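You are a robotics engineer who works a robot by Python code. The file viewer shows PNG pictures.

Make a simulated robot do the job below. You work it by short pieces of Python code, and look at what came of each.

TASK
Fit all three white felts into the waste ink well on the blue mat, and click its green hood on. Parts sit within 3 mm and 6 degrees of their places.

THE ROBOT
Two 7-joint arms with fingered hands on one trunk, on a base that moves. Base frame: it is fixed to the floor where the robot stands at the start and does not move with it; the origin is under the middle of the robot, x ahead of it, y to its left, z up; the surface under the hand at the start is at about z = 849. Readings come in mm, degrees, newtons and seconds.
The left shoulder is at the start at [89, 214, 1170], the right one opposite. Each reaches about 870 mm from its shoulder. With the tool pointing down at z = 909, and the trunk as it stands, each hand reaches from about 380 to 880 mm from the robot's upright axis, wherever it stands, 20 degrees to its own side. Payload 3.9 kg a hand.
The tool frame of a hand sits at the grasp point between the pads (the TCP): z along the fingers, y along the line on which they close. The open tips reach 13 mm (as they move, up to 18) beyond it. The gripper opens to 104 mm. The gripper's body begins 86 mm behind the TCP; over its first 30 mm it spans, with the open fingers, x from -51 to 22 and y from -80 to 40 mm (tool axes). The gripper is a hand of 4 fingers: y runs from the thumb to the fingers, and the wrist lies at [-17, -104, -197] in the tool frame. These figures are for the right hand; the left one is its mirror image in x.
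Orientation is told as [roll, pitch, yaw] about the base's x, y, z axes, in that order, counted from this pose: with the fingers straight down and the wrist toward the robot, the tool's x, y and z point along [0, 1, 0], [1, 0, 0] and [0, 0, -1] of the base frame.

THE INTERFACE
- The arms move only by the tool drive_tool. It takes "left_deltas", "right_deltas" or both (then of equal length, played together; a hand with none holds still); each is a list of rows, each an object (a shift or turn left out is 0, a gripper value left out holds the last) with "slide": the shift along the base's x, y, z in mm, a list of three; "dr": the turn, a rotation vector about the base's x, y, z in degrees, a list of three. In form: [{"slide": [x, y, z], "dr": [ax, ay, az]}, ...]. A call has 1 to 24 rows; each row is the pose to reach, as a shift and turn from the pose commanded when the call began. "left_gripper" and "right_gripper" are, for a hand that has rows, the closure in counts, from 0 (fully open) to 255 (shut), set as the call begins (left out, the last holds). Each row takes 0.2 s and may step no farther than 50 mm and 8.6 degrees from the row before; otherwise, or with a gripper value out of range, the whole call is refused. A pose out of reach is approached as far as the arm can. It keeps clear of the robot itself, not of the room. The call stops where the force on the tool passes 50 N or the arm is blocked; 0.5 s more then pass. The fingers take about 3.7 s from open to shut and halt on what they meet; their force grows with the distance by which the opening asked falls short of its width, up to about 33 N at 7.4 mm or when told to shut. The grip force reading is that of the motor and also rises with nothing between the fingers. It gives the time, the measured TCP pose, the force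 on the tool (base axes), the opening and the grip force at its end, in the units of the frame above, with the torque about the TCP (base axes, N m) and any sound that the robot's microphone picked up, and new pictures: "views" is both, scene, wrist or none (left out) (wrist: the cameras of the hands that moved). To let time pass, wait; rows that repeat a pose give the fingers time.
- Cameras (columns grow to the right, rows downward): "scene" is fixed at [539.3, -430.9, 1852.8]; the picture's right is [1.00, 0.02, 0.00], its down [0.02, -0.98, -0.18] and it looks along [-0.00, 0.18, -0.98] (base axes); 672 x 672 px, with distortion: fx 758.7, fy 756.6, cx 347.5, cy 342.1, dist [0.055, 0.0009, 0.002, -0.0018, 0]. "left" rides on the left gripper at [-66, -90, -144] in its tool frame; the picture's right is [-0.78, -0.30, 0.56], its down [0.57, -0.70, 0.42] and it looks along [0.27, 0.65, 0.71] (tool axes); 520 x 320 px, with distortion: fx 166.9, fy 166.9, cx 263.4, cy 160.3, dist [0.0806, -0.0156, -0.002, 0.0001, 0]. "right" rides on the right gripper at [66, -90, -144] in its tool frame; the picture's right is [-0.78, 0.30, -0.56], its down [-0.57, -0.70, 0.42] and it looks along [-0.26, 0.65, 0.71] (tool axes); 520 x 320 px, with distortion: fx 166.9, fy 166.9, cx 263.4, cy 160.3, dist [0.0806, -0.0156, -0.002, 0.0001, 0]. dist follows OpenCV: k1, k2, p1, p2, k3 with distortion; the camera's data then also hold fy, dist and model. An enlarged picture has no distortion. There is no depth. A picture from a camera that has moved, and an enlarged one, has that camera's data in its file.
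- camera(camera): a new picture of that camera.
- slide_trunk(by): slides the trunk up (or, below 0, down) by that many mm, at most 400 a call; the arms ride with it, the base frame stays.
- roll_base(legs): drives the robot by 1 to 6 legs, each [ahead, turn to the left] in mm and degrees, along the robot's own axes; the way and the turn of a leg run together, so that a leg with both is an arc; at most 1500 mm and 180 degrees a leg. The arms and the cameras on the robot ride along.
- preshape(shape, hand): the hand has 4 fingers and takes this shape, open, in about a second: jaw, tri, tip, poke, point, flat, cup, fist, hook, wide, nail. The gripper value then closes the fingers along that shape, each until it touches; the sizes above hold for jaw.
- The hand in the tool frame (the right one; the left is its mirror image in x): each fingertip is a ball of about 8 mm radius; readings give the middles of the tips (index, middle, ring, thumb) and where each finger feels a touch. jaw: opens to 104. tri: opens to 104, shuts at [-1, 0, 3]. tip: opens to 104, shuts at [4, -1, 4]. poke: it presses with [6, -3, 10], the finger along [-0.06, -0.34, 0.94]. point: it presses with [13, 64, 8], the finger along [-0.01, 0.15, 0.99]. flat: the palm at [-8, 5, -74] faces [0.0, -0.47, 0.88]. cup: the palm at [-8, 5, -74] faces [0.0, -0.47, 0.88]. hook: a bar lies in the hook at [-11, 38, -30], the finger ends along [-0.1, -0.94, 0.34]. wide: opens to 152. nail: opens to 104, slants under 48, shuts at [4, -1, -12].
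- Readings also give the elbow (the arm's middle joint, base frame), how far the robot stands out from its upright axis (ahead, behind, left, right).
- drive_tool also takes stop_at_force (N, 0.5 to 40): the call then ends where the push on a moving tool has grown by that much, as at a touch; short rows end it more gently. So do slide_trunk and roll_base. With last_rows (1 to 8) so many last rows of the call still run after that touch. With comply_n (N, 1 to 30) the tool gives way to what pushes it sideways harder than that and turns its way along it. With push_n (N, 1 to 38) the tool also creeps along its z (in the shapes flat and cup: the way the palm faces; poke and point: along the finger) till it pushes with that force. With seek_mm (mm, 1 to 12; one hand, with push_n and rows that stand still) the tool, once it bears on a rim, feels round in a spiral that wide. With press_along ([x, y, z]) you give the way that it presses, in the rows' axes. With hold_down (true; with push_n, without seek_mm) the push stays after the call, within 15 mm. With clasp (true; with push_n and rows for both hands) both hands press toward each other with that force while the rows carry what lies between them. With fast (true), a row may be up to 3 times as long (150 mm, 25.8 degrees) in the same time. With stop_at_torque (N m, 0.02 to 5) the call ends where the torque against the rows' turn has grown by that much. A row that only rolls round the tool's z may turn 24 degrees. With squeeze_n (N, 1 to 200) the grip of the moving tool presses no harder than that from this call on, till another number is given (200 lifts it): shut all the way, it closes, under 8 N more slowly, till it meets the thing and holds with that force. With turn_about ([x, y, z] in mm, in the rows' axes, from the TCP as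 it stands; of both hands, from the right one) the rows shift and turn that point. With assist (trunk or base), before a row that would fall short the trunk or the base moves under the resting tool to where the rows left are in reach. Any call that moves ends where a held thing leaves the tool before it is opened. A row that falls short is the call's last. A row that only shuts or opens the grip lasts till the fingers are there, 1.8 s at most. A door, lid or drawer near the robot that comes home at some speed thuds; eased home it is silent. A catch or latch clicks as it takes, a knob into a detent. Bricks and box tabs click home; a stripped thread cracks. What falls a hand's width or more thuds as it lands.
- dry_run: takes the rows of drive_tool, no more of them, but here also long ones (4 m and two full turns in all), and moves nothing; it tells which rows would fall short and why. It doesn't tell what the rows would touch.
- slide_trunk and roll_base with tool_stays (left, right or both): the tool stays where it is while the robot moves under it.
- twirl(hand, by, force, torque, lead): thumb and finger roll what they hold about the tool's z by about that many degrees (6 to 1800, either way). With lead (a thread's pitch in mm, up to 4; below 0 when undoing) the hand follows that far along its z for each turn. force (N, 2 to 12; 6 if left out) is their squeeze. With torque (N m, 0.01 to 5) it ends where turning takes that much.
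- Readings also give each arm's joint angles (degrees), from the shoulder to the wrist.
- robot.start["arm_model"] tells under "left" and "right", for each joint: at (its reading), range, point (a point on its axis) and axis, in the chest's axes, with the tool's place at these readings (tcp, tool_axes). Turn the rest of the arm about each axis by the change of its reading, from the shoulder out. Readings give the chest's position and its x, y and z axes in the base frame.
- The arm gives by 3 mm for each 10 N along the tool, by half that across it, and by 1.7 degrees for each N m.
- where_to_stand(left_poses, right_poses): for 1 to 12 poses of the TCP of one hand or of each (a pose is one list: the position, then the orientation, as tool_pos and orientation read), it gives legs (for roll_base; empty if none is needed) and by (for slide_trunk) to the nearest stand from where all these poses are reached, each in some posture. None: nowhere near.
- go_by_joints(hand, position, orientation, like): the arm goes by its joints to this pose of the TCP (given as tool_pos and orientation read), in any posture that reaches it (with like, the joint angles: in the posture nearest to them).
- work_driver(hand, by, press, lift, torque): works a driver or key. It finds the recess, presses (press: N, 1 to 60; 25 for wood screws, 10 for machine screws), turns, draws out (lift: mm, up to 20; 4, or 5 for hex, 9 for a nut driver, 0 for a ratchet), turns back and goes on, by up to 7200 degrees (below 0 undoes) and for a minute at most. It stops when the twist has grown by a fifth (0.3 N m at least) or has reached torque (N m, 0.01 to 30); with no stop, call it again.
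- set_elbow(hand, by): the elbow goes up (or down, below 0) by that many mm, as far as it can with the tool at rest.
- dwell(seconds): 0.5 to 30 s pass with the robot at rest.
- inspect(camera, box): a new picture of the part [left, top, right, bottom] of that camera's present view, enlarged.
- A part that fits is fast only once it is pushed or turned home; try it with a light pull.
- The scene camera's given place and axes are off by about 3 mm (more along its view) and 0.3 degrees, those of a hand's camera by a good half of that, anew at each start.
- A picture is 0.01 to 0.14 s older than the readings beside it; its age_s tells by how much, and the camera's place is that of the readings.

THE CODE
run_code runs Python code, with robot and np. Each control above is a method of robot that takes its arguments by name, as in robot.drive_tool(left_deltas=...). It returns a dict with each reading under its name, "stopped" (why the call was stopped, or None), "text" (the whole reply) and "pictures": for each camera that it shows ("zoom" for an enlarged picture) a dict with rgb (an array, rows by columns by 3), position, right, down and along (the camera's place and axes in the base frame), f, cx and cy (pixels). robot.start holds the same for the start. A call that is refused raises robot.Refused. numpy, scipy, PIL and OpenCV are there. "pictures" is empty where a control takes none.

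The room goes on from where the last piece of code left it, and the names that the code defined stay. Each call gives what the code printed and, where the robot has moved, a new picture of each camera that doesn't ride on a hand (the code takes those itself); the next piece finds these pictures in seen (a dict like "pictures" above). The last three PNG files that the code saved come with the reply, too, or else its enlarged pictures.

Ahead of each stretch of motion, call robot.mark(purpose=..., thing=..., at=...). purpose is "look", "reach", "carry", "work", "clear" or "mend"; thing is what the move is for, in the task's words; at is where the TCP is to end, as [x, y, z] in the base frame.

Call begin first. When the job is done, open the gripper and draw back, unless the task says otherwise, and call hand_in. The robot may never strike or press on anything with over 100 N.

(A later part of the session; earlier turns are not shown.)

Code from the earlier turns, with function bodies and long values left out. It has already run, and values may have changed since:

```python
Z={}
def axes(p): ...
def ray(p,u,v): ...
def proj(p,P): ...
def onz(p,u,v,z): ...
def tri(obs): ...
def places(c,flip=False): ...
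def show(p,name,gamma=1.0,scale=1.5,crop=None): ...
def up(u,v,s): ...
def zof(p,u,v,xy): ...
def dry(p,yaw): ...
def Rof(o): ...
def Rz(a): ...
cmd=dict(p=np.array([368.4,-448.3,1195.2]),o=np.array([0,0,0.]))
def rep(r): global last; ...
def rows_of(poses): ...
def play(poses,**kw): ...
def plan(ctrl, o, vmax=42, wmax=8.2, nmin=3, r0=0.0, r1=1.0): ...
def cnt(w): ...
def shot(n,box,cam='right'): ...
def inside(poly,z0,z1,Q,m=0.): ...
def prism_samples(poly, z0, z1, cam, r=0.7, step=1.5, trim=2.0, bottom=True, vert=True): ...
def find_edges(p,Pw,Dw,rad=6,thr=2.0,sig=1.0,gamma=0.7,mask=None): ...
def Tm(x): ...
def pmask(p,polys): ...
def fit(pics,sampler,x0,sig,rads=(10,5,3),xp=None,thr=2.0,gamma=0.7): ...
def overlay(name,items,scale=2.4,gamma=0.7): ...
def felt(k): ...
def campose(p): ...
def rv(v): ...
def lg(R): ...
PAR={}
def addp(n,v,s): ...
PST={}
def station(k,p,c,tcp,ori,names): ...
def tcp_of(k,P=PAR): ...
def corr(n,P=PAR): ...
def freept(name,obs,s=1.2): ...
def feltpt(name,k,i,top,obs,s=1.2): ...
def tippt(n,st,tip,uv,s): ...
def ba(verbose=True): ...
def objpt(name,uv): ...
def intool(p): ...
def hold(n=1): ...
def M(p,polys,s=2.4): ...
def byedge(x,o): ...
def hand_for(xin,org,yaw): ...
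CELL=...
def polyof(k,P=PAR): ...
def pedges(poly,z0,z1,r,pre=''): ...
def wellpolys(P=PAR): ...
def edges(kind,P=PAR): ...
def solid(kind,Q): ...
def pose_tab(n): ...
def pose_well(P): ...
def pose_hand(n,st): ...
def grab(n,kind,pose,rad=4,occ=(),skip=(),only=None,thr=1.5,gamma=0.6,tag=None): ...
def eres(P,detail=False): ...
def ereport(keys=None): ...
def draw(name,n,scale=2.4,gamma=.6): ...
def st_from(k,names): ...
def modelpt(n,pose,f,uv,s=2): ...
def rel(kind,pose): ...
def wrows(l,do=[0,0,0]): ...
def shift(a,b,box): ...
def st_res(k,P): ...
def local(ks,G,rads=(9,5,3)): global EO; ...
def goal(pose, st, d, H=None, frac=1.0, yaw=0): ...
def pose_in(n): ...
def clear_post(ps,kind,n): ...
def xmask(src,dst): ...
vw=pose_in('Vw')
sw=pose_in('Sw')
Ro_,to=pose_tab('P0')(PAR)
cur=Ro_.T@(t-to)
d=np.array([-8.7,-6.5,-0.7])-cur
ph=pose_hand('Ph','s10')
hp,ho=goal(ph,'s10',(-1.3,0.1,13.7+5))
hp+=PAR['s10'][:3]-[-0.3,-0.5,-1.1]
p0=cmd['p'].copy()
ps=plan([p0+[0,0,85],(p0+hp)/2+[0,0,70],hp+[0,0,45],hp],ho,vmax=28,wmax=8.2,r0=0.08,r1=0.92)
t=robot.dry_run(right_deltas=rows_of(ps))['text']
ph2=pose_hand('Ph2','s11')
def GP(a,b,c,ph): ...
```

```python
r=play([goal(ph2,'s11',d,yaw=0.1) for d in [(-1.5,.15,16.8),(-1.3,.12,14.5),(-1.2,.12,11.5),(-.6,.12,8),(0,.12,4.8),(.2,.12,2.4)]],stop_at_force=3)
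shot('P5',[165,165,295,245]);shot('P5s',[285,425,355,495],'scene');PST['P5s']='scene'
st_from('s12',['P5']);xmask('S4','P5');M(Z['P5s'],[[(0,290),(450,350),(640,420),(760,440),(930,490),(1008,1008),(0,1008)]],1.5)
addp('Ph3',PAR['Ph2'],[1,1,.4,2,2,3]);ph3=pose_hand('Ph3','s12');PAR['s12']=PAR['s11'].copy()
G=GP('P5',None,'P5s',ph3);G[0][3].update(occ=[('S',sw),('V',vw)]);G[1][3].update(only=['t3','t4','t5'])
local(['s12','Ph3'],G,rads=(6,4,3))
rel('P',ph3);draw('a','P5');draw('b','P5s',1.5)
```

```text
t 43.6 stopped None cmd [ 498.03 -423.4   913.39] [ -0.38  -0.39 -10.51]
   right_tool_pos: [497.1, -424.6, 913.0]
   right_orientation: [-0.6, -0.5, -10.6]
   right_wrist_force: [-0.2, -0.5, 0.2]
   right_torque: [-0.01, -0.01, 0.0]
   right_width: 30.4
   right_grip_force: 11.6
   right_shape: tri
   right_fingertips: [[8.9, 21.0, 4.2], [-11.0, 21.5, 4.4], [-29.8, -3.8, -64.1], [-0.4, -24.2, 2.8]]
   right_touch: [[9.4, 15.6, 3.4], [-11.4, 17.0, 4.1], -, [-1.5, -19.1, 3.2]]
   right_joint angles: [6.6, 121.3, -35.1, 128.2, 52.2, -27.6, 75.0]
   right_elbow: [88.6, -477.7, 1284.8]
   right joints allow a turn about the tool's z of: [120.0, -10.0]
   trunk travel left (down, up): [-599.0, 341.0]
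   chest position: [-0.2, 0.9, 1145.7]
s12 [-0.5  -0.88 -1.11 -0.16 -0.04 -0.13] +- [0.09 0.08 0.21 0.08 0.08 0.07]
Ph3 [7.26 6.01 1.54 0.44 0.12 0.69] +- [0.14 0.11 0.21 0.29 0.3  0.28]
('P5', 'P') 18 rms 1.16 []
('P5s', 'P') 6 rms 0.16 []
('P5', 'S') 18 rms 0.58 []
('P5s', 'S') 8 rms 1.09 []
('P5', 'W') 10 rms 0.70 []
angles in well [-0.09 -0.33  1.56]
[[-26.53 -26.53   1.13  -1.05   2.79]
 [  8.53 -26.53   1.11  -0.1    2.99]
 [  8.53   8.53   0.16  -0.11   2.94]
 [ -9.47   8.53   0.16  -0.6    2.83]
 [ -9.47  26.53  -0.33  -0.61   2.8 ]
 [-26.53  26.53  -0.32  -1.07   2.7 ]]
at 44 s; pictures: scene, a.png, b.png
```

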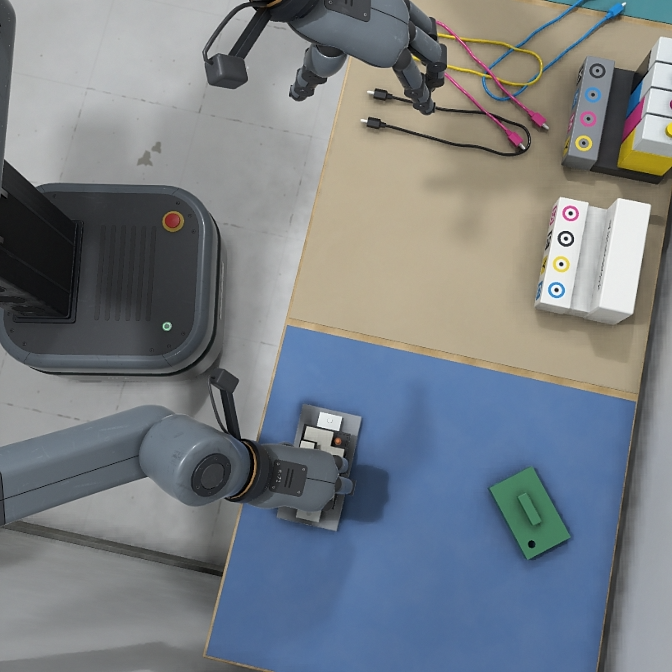

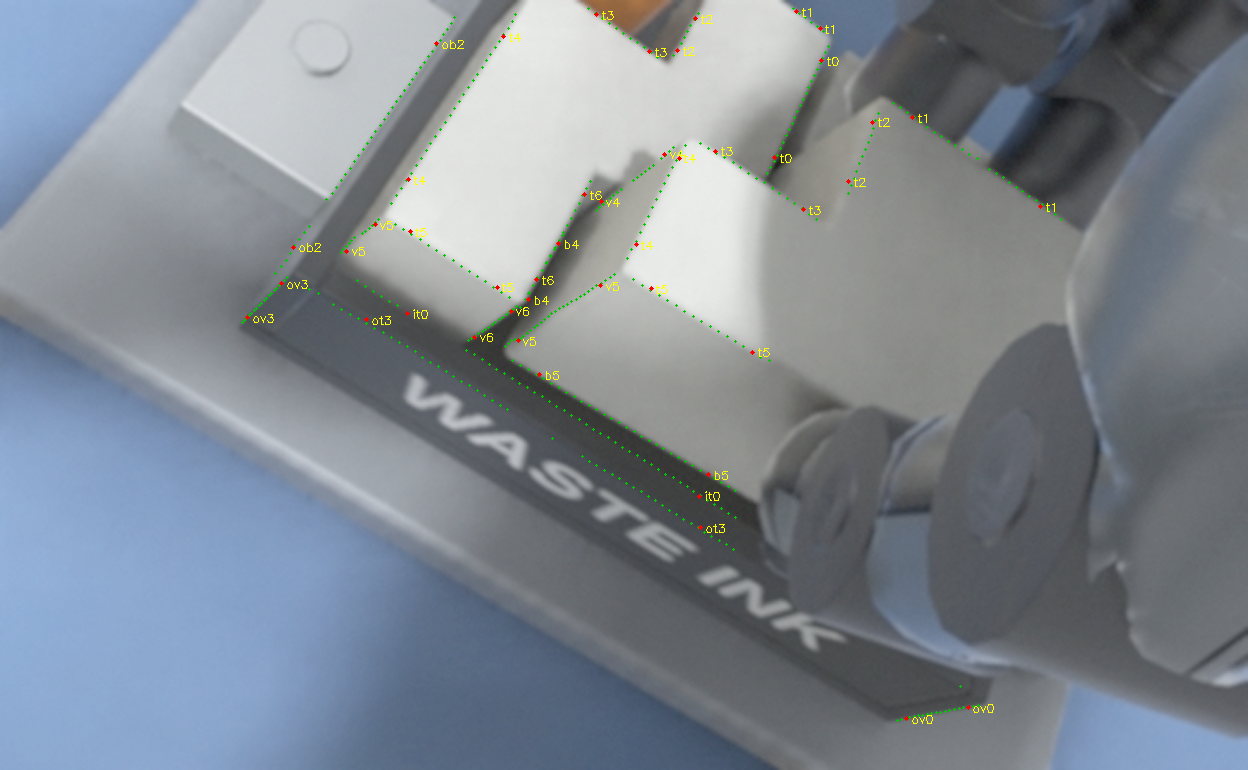

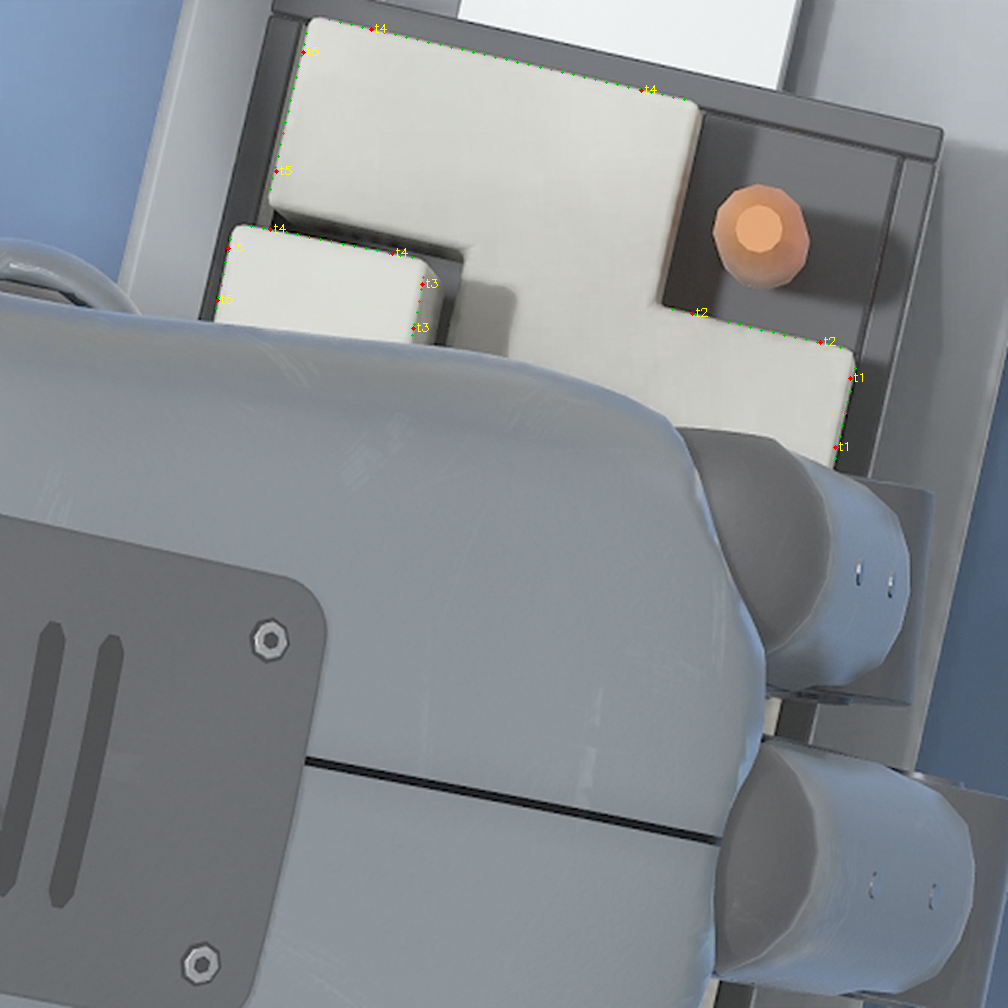

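```python
ps=[goal(ph3,'s12',d,yaw=0.5) for d in [(.35,-.1,1.8),(.35,-.05,.3),(.35,0,-1.3),(.35,0,-2.7),(.35,0,-3.7),(.35,0,-4.3)]]
r=play(ps,stop_at_force=3);print(ps[-1])
shot('P6',[165,165,295,245]);shot('P6s',[285,425,355,495],'scene');PST['P6s']='scene'
st_from('s13',['P6']);xmask('S4','P6');xmask('P5s','P6s')
addp('Ph4',PAR['Ph3'],[1,1,.6,2,2,3]);ph4=pose_hand('Ph4','s13');PAR['s13']=PAR['s12'].copy()
G=GP('P6',None,'P6s',ph4);G[0][3].update(occ=[('S',sw),('V',vw),('W',pose_well)],skip=['v2','b4','b5']);G[1][3].update(only=['t3','t4','t5'])
local(['s13','Ph4'],G,rads=(6,4,3))
rel('P',ph4);draw('a','P6')
```

```text
t 45.0 stopped None cmd [ 498.14 -422.98  906.22] [ -0.3   -0.05 -11.57]
   right_tool_pos: [497.8, -422.4, 907.0]
   right_orientation: [-0.5, -0.1, -11.6]
   right_wrist_force: [0.1, -0.3, 1.7]
   right_torque: [0.04, -0.06, 0.01]
   right_width: 29.5
   right_grip_force: 12.0
   right_shape: tri
   right_fingertips: [[8.9, 21.0, 4.2], [-11.0, 21.5, 4.4], [-29.8, -3.8, -64.1], [-0.4, -24.2, 2.8]]
   right_touch: [[10.2, 17.9, 6.0], [-10.6, 16.0, 4.3], -, [-1.4, -19.1, 3.0]]
   right_joint angles: [6.1, 119.4, -34.5, 128.0, 51.5, -29.6, 75.5]
   right_elbow: [92.2, -483.2, 1276.8]
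   right joints allow a turn about the tool's z of: [120.0, -10.0]
   trunk travel left (down, up): [-599.0, 341.0]
   chest position: [-0.5, 1.2, 1145.8]
(array([ 498.14, -422.98,  906.22]), array([ -0.3 ,  -0.05, -11.57]))
s13 [-0.75 -0.28  0.31 -0.13 -0.06 -0.03] +- [0.11 0.09 0.25 0.08 0.08 0.07]
Ph4 [ 7.77  6.57  0.76  1.11 -0.55  1.79] +- [0.17 0.14 0.25 0.52 0.53 0.36]
('P6', 'P') 14 rms 1.27 [('v4', 2.7), ('v4', 3.1)]
('P6s', 'P') 6 rms 0.86 []
('P6', 'S') 16 rms 0.63 []
('P6s', 'S') 8 rms 1.09 []
('P6', 'W') 10 rms 2.19 [('it0', -4.5), ('it0', -4.4)]
angles in well [ 0.69 -0.68  1.71]
[[-26.53 -26.53   1.65   0.71  -4.29]
 [  8.53 -26.53   1.63   1.76  -3.87]
 [  8.53   8.53   0.59   1.74  -3.45]
 [ -9.47   8.53   0.6    1.2   -3.66]
 [ -9.47  26.53   0.06   1.19  -3.45]
 [-26.53  26.53   0.07   0.69  -3.65]]
at 45 s; pictures: scene, a.png
```

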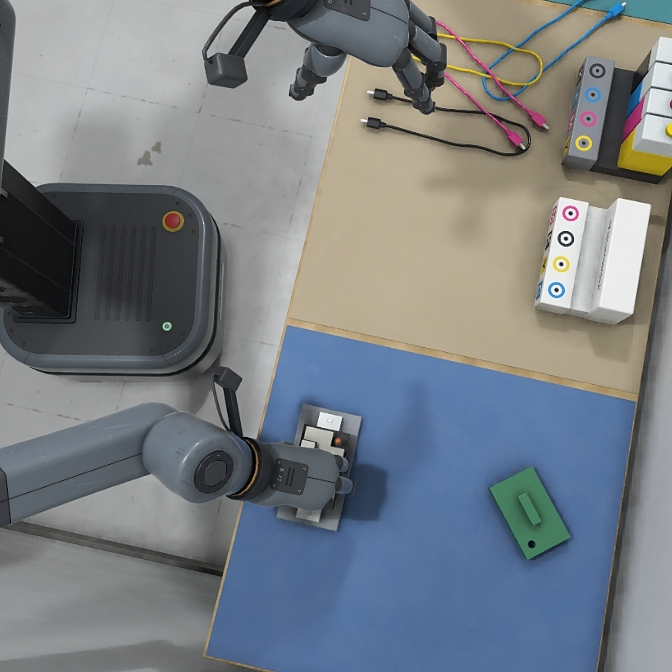

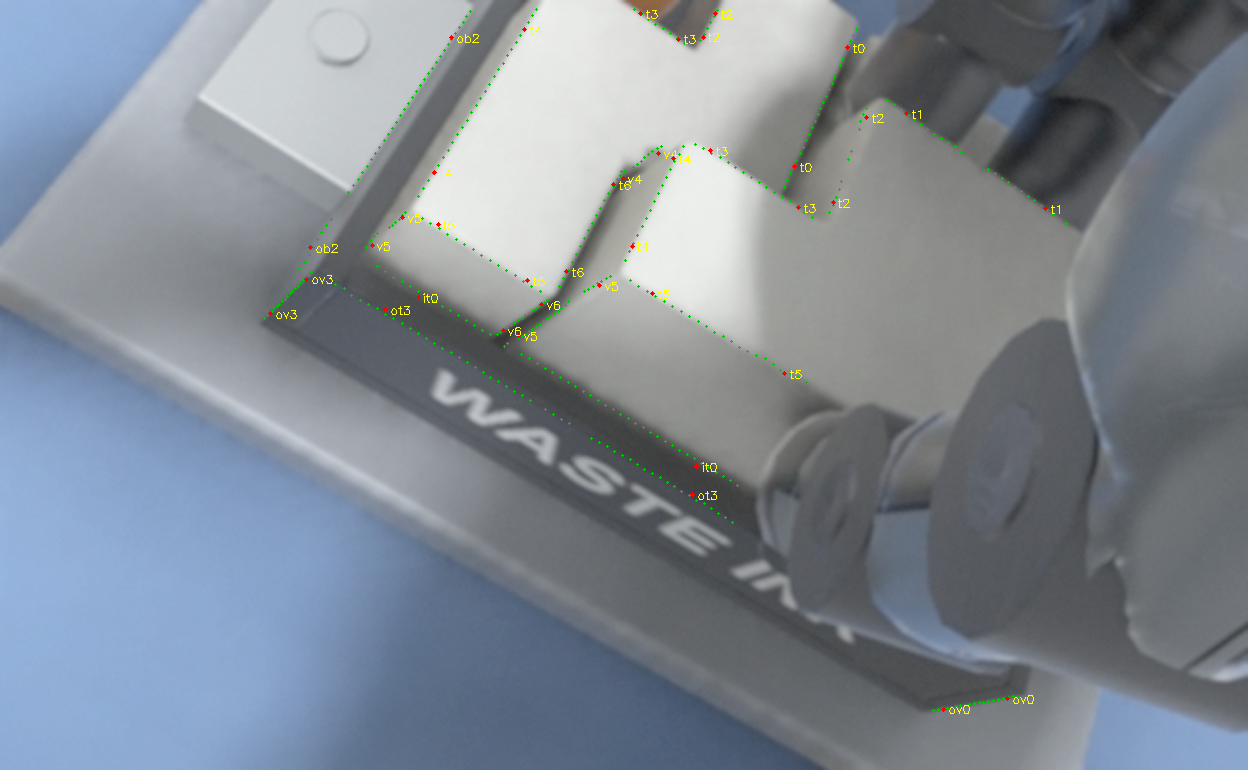

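```python
robot.mark(purpose='clear',thing='white felt (P-shaped)',at=cmd['p'].tolist())
r=play(hold(1),right_gripper=cnt(45))
show(shot('P7',[165,160,295,240]),'a',.7,2.4)
show(shot('hood2',[475,455,587,567],'scene'),'b',.7,1.5);PST['hood2']='scene'
```

```text
t 46.5 stopped None cmd [ 498.14 -422.98  906.22] [ -0.3   -0.05 -11.57]
   right_tool_pos: [497.0, -424.3, 905.7]
   right_orientation: [-0.6, -0.1, -11.6]
   right_wrist_force: [-0.3, -0.6, 1.6]
   right_mean force: [-0.2, -0.16, 2.22]
   right_torque: [-0.01, -0.02, 0.0]
   right_width: 46.5
   right_grip_force: 0.1
   right_shape: tri
   right_fingertips: [[10.5, 33.8, 3.8], [-11.9, 29.1, 2.5], [-29.9, -6.5, -53.9], [-0.5, -31.0, 2.9]]
   right_touch: [-, [-8.5, 26.8, 12.6], -, -]
   right_joint angles: [6.0, 119.4, -34.6, 128.0, 51.3, -29.7, 75.6]
   right_elbow: [90.5, -481.9, 1275.4]
   right joints allow a turn about the tool's z of: [120.0, -10.0]
   trunk travel left (down, up): [-599.0, 341.0]
   chest position: [-0.4, 1.1, 1145.7]
at 47 s; pictures: scene, a.png, b.png
```

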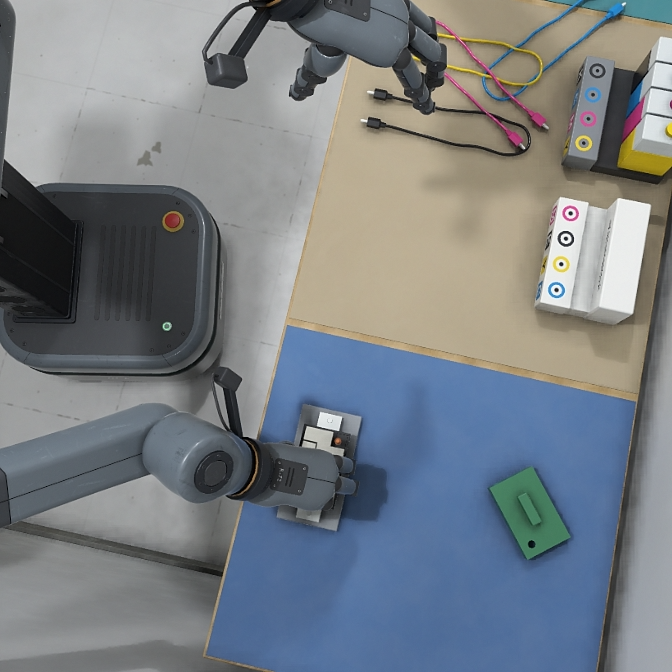

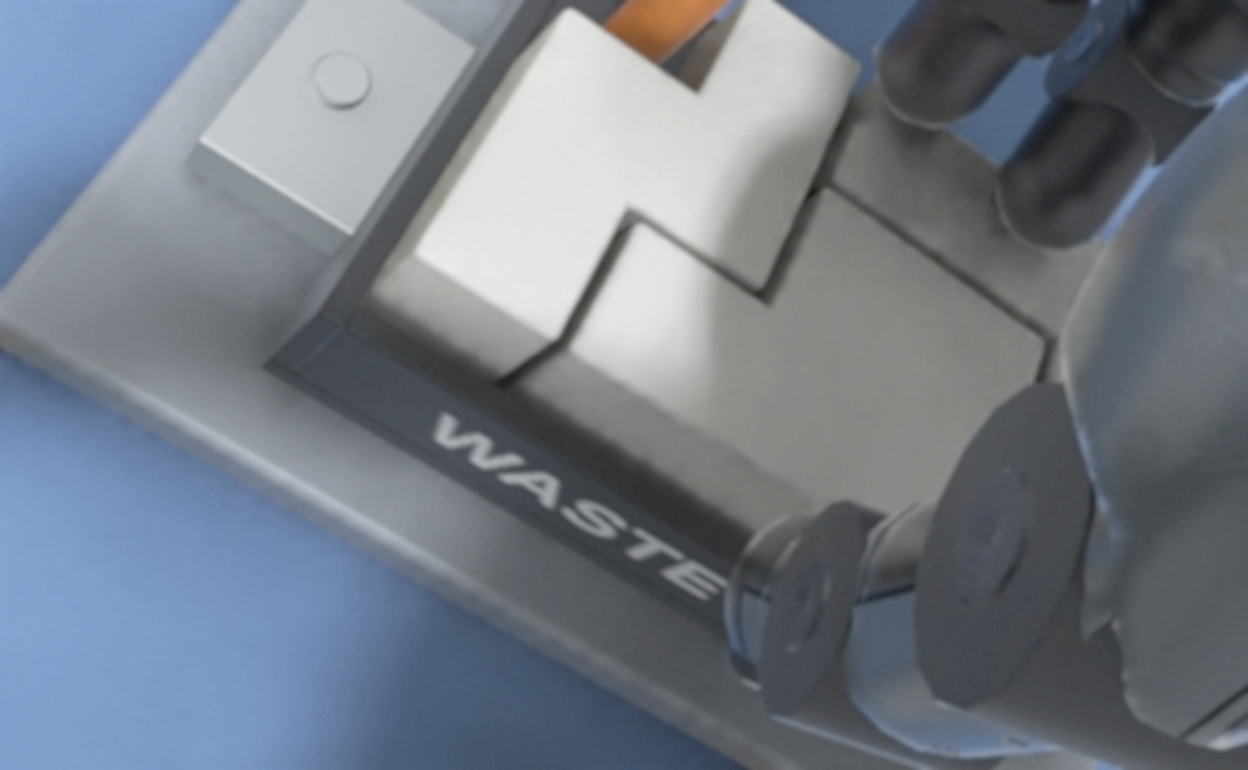

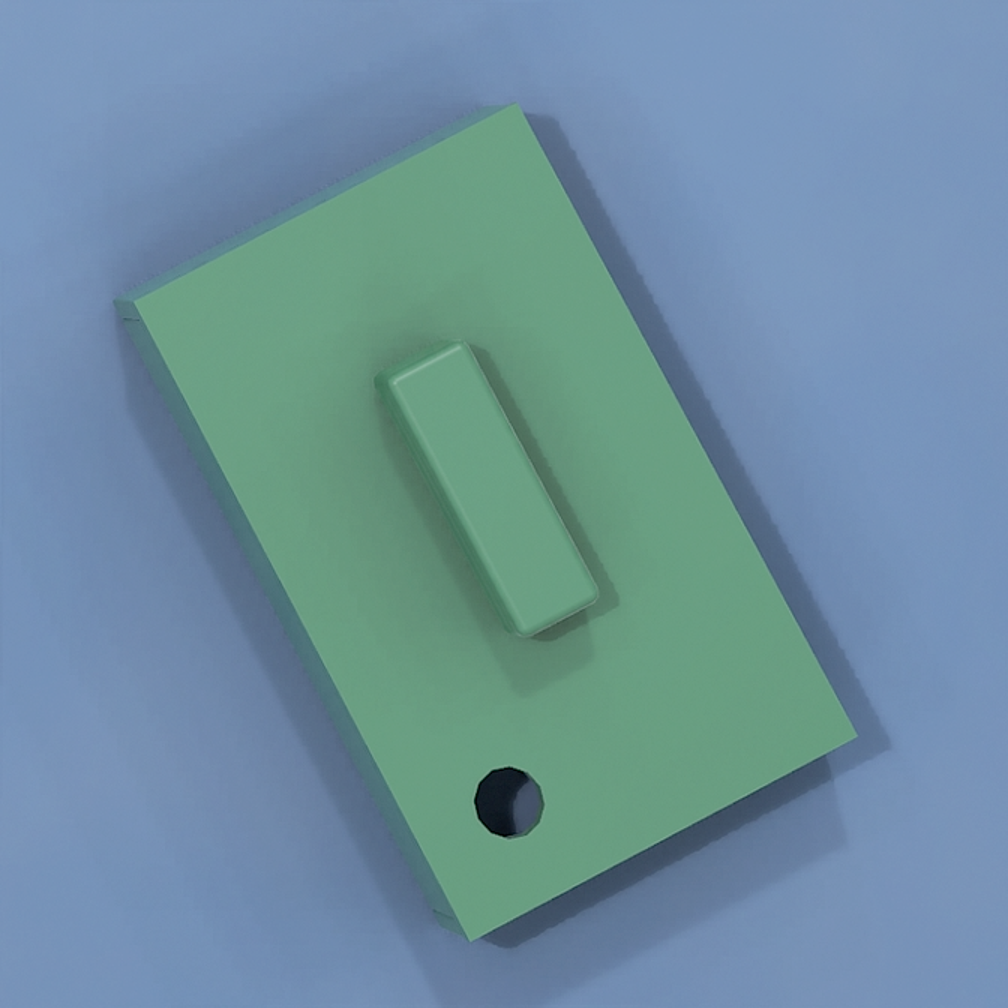

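```python
_edges,_solid=edges,solid
def hpoly(P=PAR): a,b=P['hd'][:2];return np.array([(-a,-b),(a,-b),(a,b),(-a,b)])
def edges(kind,P=PAR): return pedges(hpoly(P),-P['hd'][2],0,0.) if kind=='H' else _edges(kind,P)
def solid(kind,Q): return inside(hpoly(),-PAR['hd'][2],0,Q) if kind=='H' else _solid(kind,Q)
c=np.mean([PAR[f'hood_c{i}'] for i in (1,2,3,4)],0)
addp('hd',[30.8,48.8,17],[1,1,2]);addp('H0',[c[0],c[1],-152.3],[5]*3)
h0=lambda P:(Rz(P['H0'][2]),np.array([P['H0'][0],P['H0'][1],P['tab'][0]+P['hd'][2]]))
local(['hd','H0'],[('hood','H',h0,{}),('Lhood','H',h0,{}),('RS','H',h0,{})],rads=(5,3,2))
R,t=h0(PAR);q=corr('hood2');L=corr('Lhood')
print('hole',R.T@(onz(q,*up(508.5,802.5,1.5),t[2])-t), np.linalg.norm(onz(q,*up(474,802.5,1.5),t[2])-onz(q,*up(544,802.5,1.5),t[2])))
for a,b in [((464,341),(536,417)),((388,379),(615,419)),((600,601),(629,267)),((521,640),(701,267))]:
    X,e=tri([(q,*up(*a,1.5)),(L,*up(*b,2.4))]);print('handle',R.T@(X-t),e)
Rw,tw=pose_well(PAR);q=corr('P5s')
print('post',Rw.T@(onz(q,*up(758,228,1.5),907.6)-tw),np.linalg.norm(onz(q,*up(713,236,1.5),903)-onz(q,*up(804,236,1.5),903)))
gp=t+R@[-2,0,-1.0]-[-0.7,-0.3,-1.0];gy=PAR['H0'][2]+90+.1;print(gp,gy)
p0=cmd['p'].copy()
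ps=plan([p0+[0,0,40],p0+[20,0,50],gp+[0,0,100],gp+[0,0,26]],[0,0,gy],vmax=34,r0=.1)
for p,o in ps:print(p,o)
print(robot.dry_run(right_deltas=rows_of(ps+[(gp,[0,0,gy])]))['text'])
show(shot('hoodc',[482,478,510,506],'scene'),'a',.6,1.2);draw('b','Lhood')
```

```text
hd [30.98 49.08 17.03] +- [0.06 0.05 0.16]
H0 [ 773.88 -471.46 -152.15] +- [0.07 0.05 0.06]
('hood', 'H') 16 rms 1.25 [('t3', -2.5), ('t3', -2.8)]
('Lhood', 'H') 18 rms 0.89 []
('RS', 'H') 12 rms 0.55 []
hole [16.9  35.07  0.  ] 9.801932811319404
handle [ -6.58 -24.34   9.7 ] [0.1, 0.1]
handle [  6.27 -24.65  10.75] [0.5, 0.5]
handle [-5.98 15.11 10.75] [0.1, 0.1]
handle [ 6.33 14.65 11.49] [0.3, 0.3]
post [16.81 35.05 27.99] 7.877940550578224
[ 776.35 -470.23  867.14] -62.053708341148926
[ 498.23 -422.98  910.16] [ -0.3   -0.05 -11.57]
[ 500.6  -423.2   921.67] [ -0.29  -0.05 -12.12]
[ 514.18 -425.04  935.28] [ -0.27  -0.05 -15.42]
[ 540.   -429.03  943.82] [ -0.25  -0.04 -19.97]
[ 572.19 -434.31  948.22] [ -0.22  -0.04 -24.52]
[ 604.78 -439.82  949.65] [ -0.19  -0.03 -29.07]
[ 637.38 -445.45  949.  ] [ -0.17  -0.03 -33.63]
[ 669.87 -451.14  946.36] [ -0.14  -0.03 -38.18]
[ 702.08 -456.85  941.39] [ -0.11  -0.02 -42.73]
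[ 733.43 -462.46  933.08] [ -0.09  -0.02 -47.28]
[ 757.97 -466.88  921.47] [ -0.06  -0.01 -51.84]
[ 771.93 -469.42  908.02] [ -0.03  -0.01 -56.39]
[ 776.06 -470.17  897.07] [ -0.01  -0.   -60.55]
[ 776.35 -470.23  893.14] [  0.     0.   -62.05]
right hand would fall short: row 13, 14, 15 (row 13: the arm is stretched; short by 4.0 mm and 2.0 degrees; the last pose is in reach with the trunk moved by -100.0 mm; with assist the robot looks for a place from which the rows are in reach)
right fingertips at the last pose, as now bent (base frame): [[800.0, -496.0, 862.0], [779.0, -501.0, 863.0], [746.0, -478.0, 920.0], [761.0, -443.0, 863.0]]
at 47 s; pictures: scene, a.png, b.png
```

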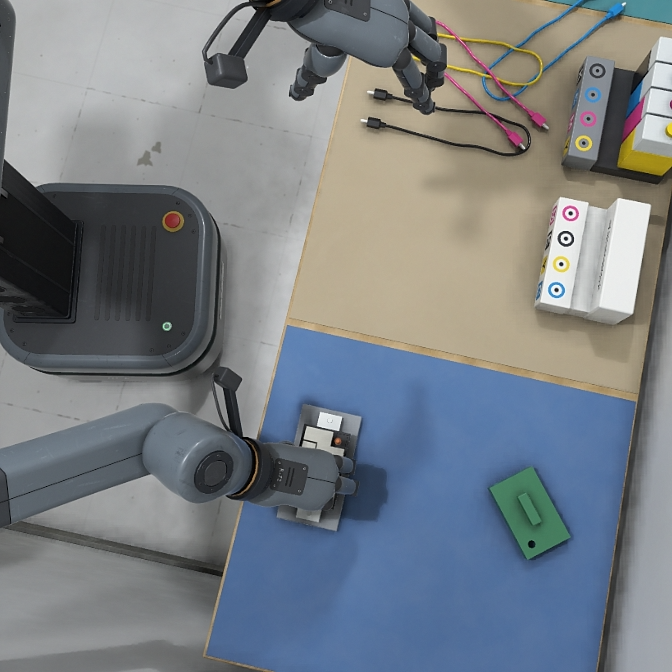

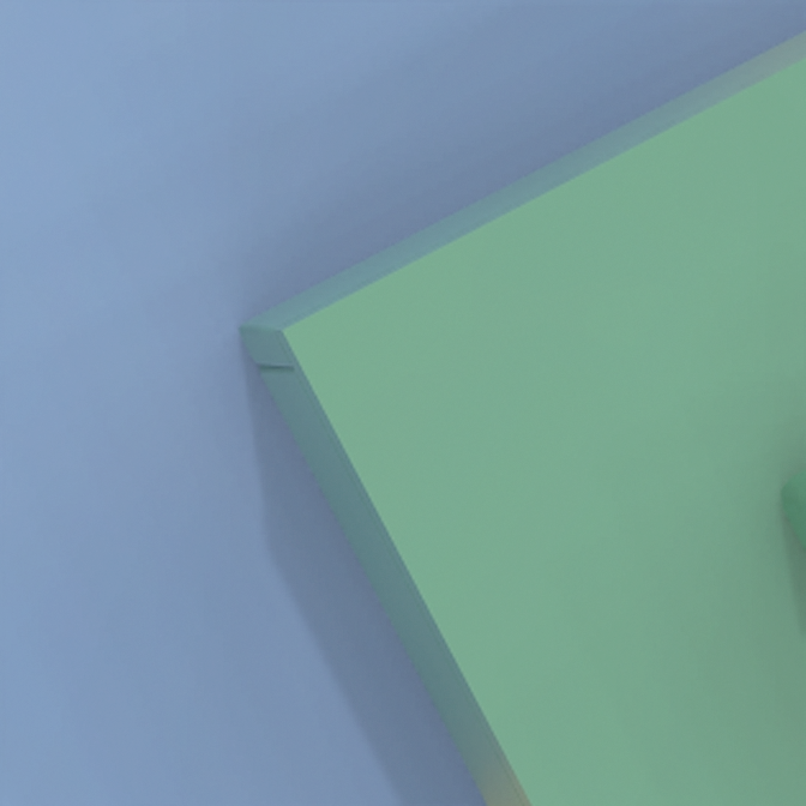

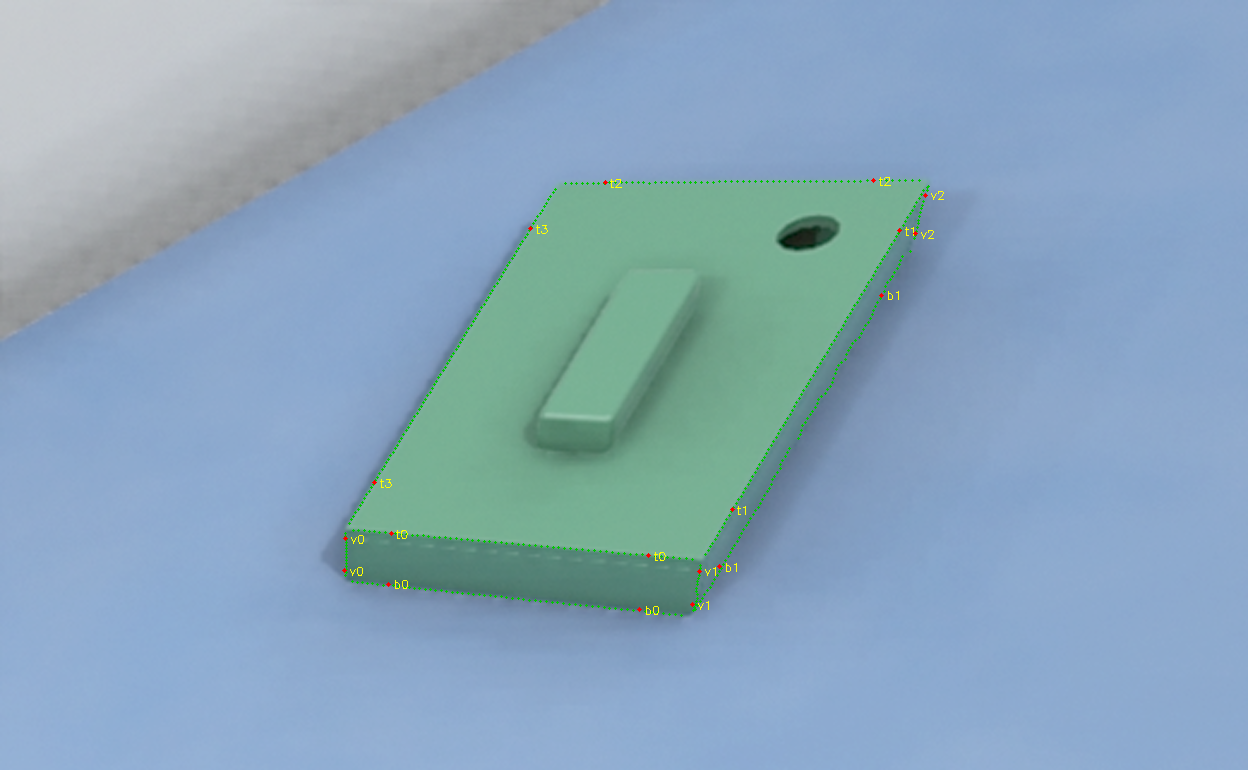

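```python
robot.mark(purpose='reach',thing='green hood',at=gp.tolist())
r=play(ps,right_gripper=0,assist='trunk',views='wrist')
show(shot('H1',[180,140,340,280]),'a',.7,2.4);show(shot('H1w',[263,410,375,522],'scene'),'b',.6,1.5);PST['H1w']='scene'
show(shot('H1s',[475,455,587,567],'scene'),'c',.7,1.5);PST['H1s']='scene'
print(robot.dry_run(right_deltas=rows_of([(gp,[0,0,gy])]))['text'])
```

```text
t 52.5 stopped None cmd [ 776.35 -470.23  893.14] [  0.     0.   -62.05]
   right_tool_pos: [774.7, -470.9, 891.8]
   right_orientation: [0.2, -0.1, -62.2]
   right_wrist_force: [0.9, 0.1, 0.7]
   right_torque: [0.0, -0.05, 0.02]
   right_width: 103.1
   right_grip_force: 0.0
   right_shape: tri
   right_fingertips: [[12.0, 58.3, 3.2], [-11.3, 60.6, 4.6], [-29.9, -6.5, -53.9], [0.4, -60.9, 1.1]]
   right_joint angles: [82.2, 37.6, -94.8, 22.0, 76.2, -64.8, 71.8]
   right_elbow: [368.6, -300.5, 1098.0]
   right joints allow a turn about the tool's z of: [0.0, -60.0]
   moved under the tool (ahead, left, up): [0.0, 0.0, -50.0]
   trunk travel left (down, up): [-549.0, 391.0]
   chest position: [-0.9, -0.7, 1099.6]
every row is in reach
right fingertips at the last pose, as now bent (base frame): [[813.0, -517.0, 863.0], [793.0, -529.0, 862.0], [745.0, -478.0, 920.0], [747.0, -417.0, 865.0]]
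at 53 s; pictures: scene, a.png, b.png, c.png
```

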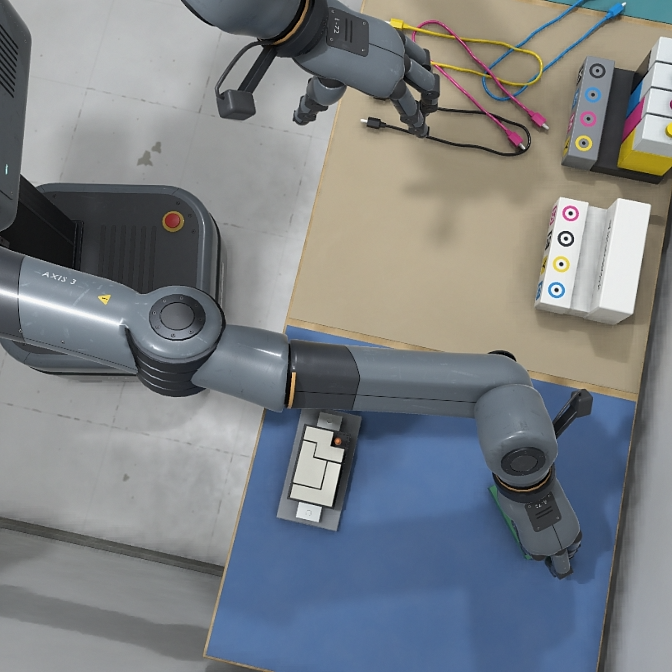

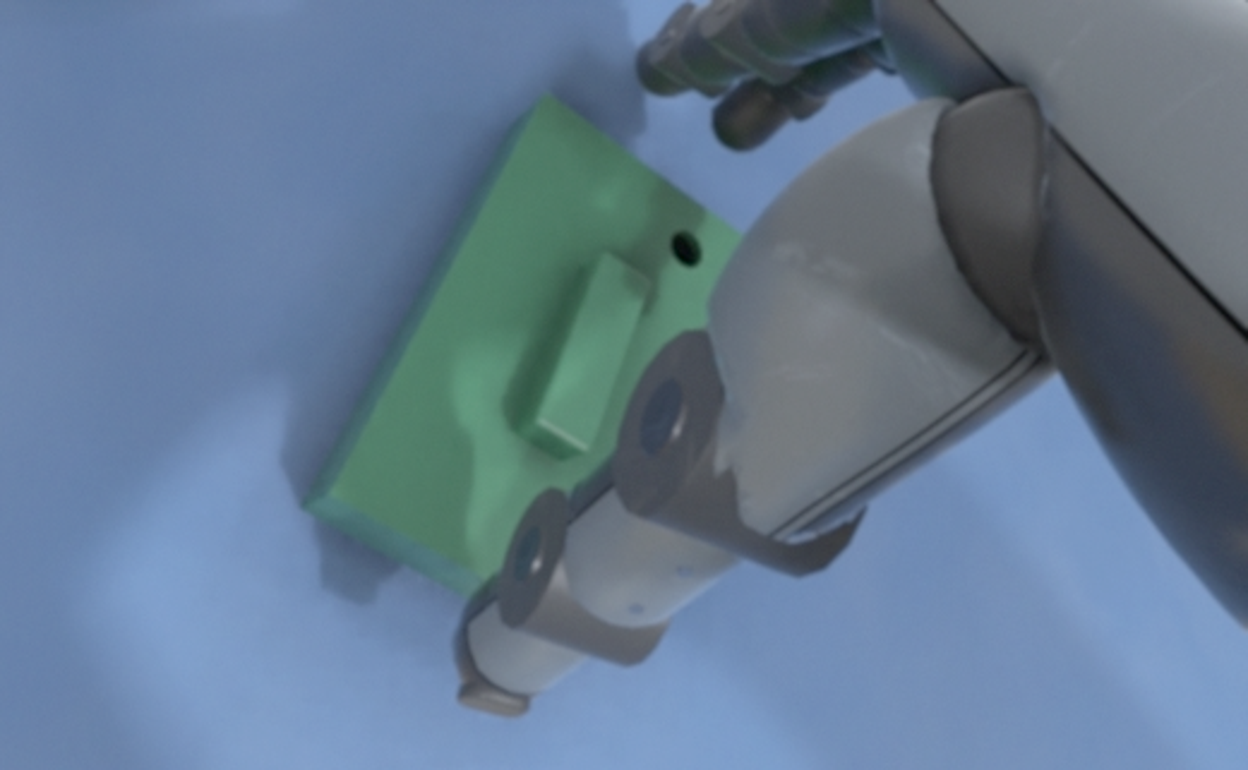

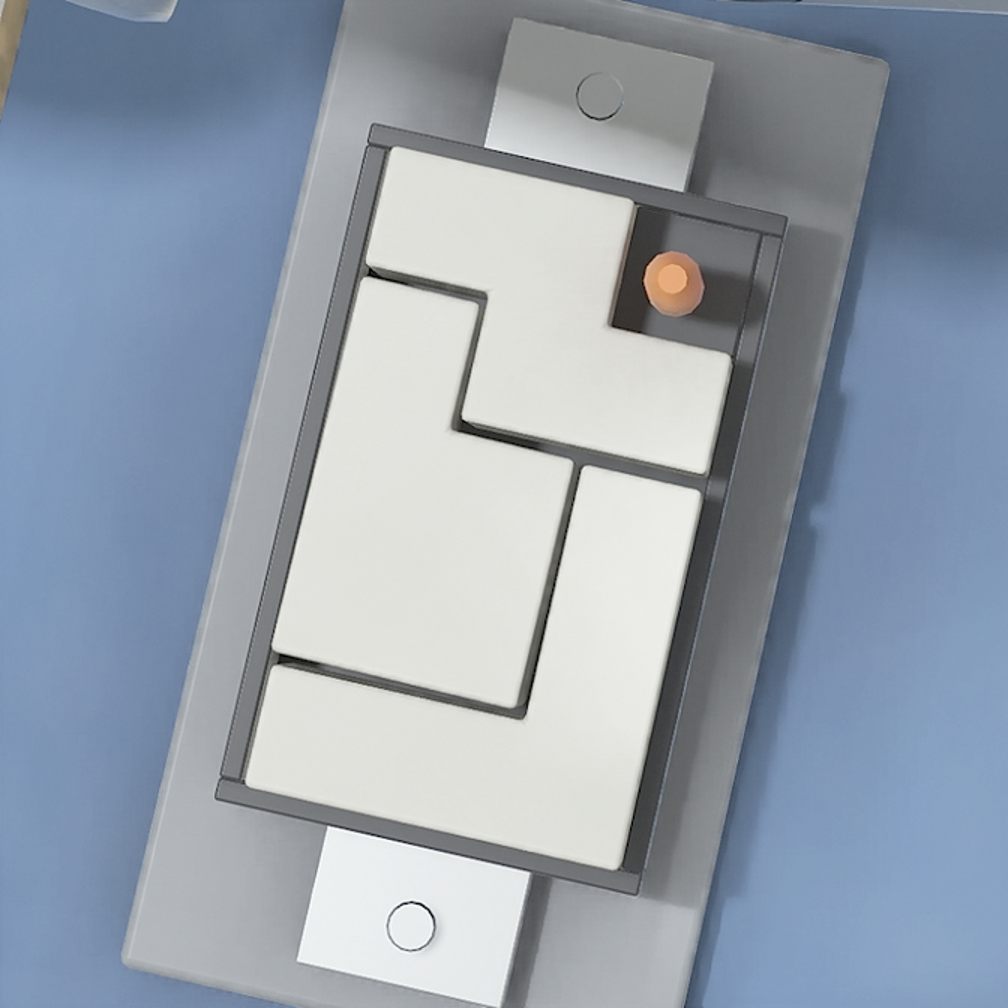

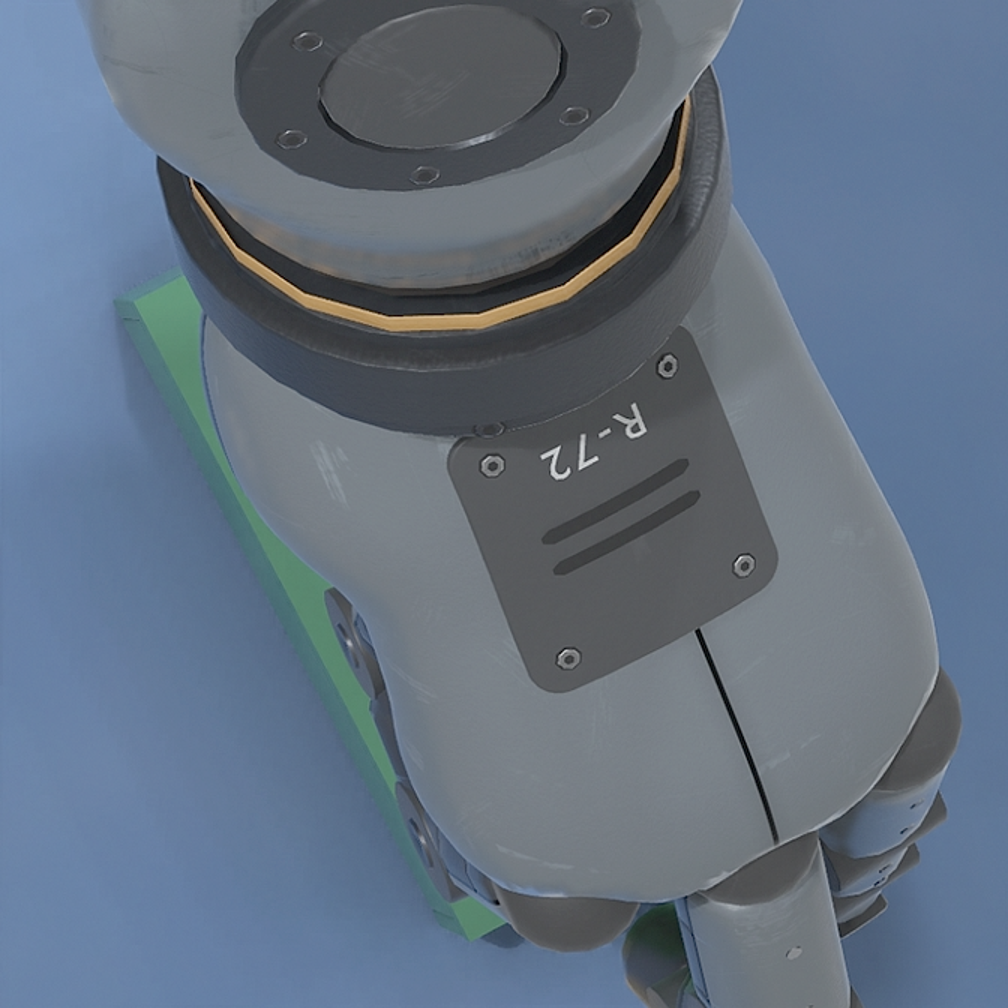

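```python
PST['H1w']='scene'
addp('Vw2',[.5,-.6,.3,0,0,0],[3,3,.1,.05,.05,3]);addp('Pw',[0,.5,.3,0,0,0],[3,3,.1,.05,.05,3]);vw2=pose_in('Vw2');pw=pose_in('Pw')
local(['Vw2','Pw'],[('H1w','V',vw2,dict(only=[f't{i}' for i in range(6)])),('H1w','P',pw,dict(only=[f't{i}' for i in range(6)])),('H1w','S',sw,dict(only=[f't{i}' for i in range(8)]))],rads=(3,3,2))
allp=[]
for k,po in [('V',vw2),('P',pw),('S',sw)]:
    R,t=po(PAR);allp.append((np.c_[polyof(k),np.zeros(len(CELL[k]))]@R.T+t-tw)@Rw)
allp=np.vstack(allp);print('envelope',allp.min(0),allp.max(0))
shot('H1a',[205,148,292,202]);shot('H1b',[170,200,257,254])
st_from('s14',['H1','H1a','H1b']);M(Z['H1'],[[(450,600),(490,560),(530,475),(600,460),(660,330),(700,310),(730,220),(870,110),(1248,0),(1248,770),(440,770)]]);xmask('H1','H1a');xmask('H1','H1b')
local(['s14'],[(n,'H',h0,dict(thr=.8)) for n in ['H1','H1a','H1b']],rads=(8,4,3))
R,t=tcp_of('s14');Ro_,to=h0(PAR);cur=Ro_.T@(t-to);print('tcp in hood',cur);draw('a','H1')
```

```text
Vw2 [ 0.57 -0.53  0.3  -0.    0.   -0.01] +- [0.07 0.06 0.1  0.05 0.05 0.13]
Pw [ 0.15 -0.14  0.3   0.    0.   -0.65] +- [0.07 0.06 0.1  0.05 0.05 0.16]
('H1w', 'V') 12 rms 0.56 []
('H1w', 'P') 12 rms 0.22 []
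('H1w', 'S') 16 rms 0.96 []
envelope [-26.68 -45.07  13.71] [27.24 45.22 13.73]
s14 [-1.56 -0.63 -1.5   0.01 -0.13 -0.01] +- [0.07 0.09 0.18 0.08 0.08 0.06]
('H1', 'H') 12 rms 0.94 []
('H1a', 'H') 8 rms 1.04 []
('H1b', 'H') 10 rms 0.66 []
tcp in hood [-1.08 -0.11 24.5 ]
at 53 s; pictures: a.png
```

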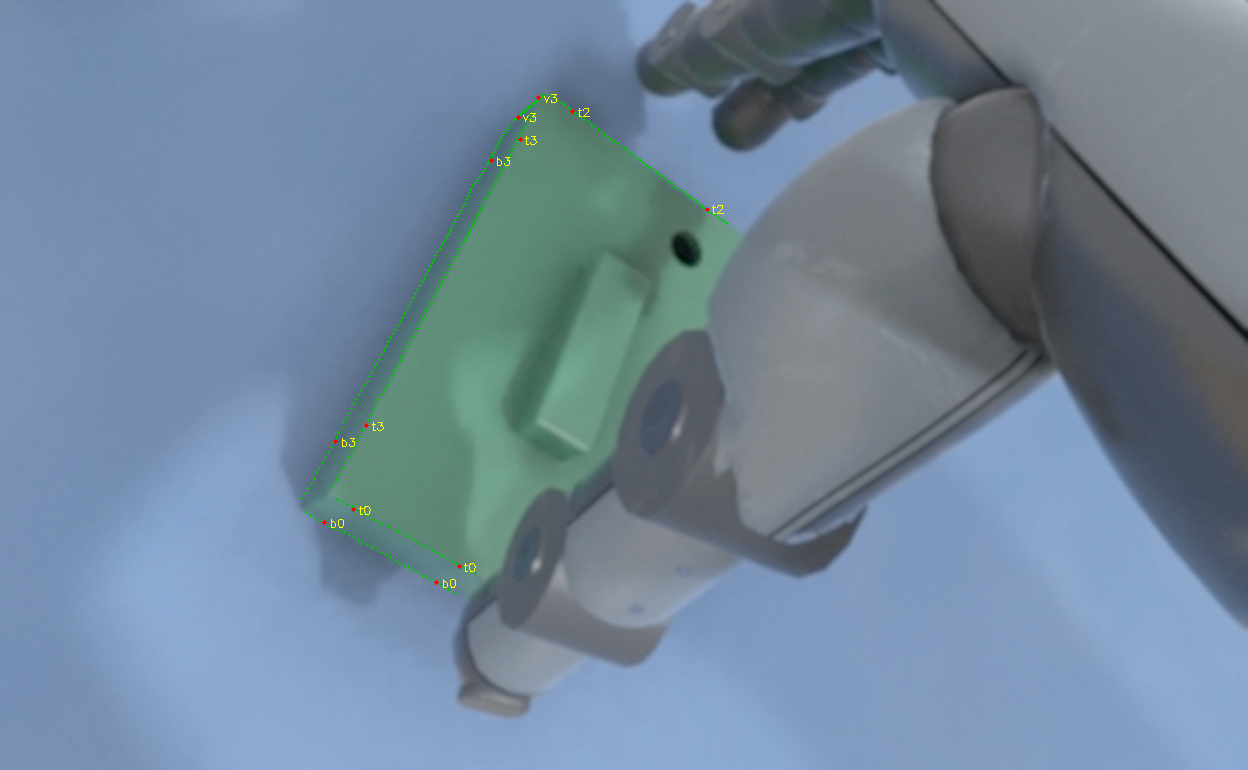

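```python
gp=cmd['p']+Ro_@(np.array([-2,0.3,-2.3])-cur)
ps=plan([gp],cmd['o'],vmax=8)
t=robot.dry_run(right_deltas=rows_of(ps))['text'];print(t)
if t.startswith('every'):
    robot.mark(purpose='reach',thing='green hood',at=gp.tolist())
    r=play(ps,stop_at_force=5)
    shot('H2',[180,140,340,280]);show(Z['H2'],'a',.7,2.4)
    if not r['stopped'] and abs(r['right_tool_pos'][2]-864.8)<2:
        r=play(hold(2),right_gripper=255,squeeze_n=20)
        shot('H3',[180,140,340,280]);show(Z['H3'],'b',.7,2.4)
```

```text
right hand would fall short: row 4 (row 4: the arm is stretched; short by 5.0 mm and 0.0 degrees; the last pose is in reach with the trunk moved by -50.0 mm; with assist the robot looks for a place from which the rows are in reach)
right fingertips at the last pose, as now bent (base frame): [[814.0, -517.0, 862.0], [794.0, -529.0, 861.0], [746.0, -478.0, 919.0], [748.0, -417.0, 864.0]]
at 53 s; pictures: scene
```

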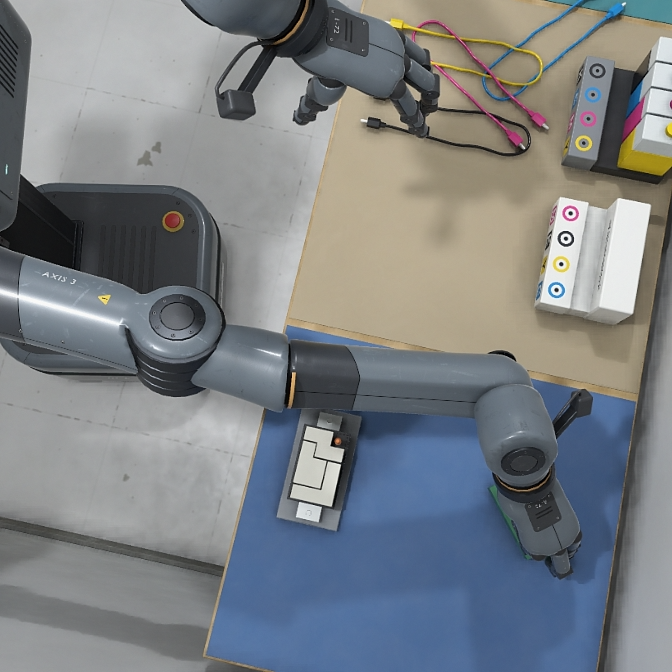

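```python
gp=cmd['p']+[0,0,-26.7]
robot.mark(purpose='reach',thing='green hood',at=gp.tolist())
r=robot.slide_trunk(by=-26.7,stop_at_force=5)
cmd['p']=gp.copy() if not r['stopped'] else np.r_[gp[:2],r['right_tool_pos'][2]+1.3]
rep(r)
shot('H2',[180,140,340,280]);show(Z['H2'],'a',.7,2.4)
if not r['stopped'] and abs(r['right_tool_pos'][2]-864.8)<1.5:
    r=play(hold(2),right_gripper=255,squeeze_n=20)
    shot('H3',[180,140,340,280]);show(Z['H3'],'b',.7,2.4)
```

```text
t 54.9 stopped None cmd [ 776.35 -470.23  866.44] [  0.     0.   -62.05]
   right_tool_pos: [774.6, -469.1, 865.3]
   right_orientation: [0.2, -0.1, -62.2]
   right_wrist_force: [-0.3, 0.1, -0.1]
   right_torque: [0.03, -0.01, -0.02]
   right_width: 103.1
   right_grip_force: 0.1
   right_shape: tri
   right_fingertips: [[12.0, 58.3, 3.2], [-11.3, 60.6, 4.6], [-29.9, -6.5, -53.9], [0.4, -60.9, 1.1]]
   right_joint angles: [82.1, 37.1, -94.9, 21.1, 76.5, -64.7, 71.3]
   right_elbow: [368.1, -299.5, 1072.7]
   trunk travel left (down, up): [-526.0, 414.0]
   chest position: [1.2, 0.2, 1074.0]
t 56.3 stopped None cmd [ 776.35 -470.23  866.44] [  0.     0.   -62.05]
   right_tool_pos: [774.5, -471.4, 866.2]
   right_orientation: [0.2, 0.0, -62.2]
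   right_wrist_force: [0.9, -0.9, 1.3]
   right_mean force: [0.18, 0.02, 0.58]
   right_torque: [0.09, 0.03, 0.01]
   right_width: 91.1
   right_grip_force: 20.1
   right_shape: tri
   right_fingertips: [[11.0, 55.0, 4.3], [-11.0, 54.8, 3.8], [-30.7, -7.1, -59.8], [-1.4, -54.9, 1.3]]
   right_touch: [[11.5, 48.8, -2.5], [-10.5, 49.4, 4.1], -, [0.2, -48.5, -2.6]]
   right_joint angles: [82.2, 37.1, -94.8, 21.1, 76.5, -64.8, 71.3]
   right_elbow: [370.4, -300.3, 1073.3]
   right joints allow a turn about the tool's z of: [0.0, -60.0]
   trunk travel left (down, up): [-526.0, 414.0]
   chest position: [1.1, 0.3, 1074.0]
at 56 s; pictures: scene, a.png, b.png
```

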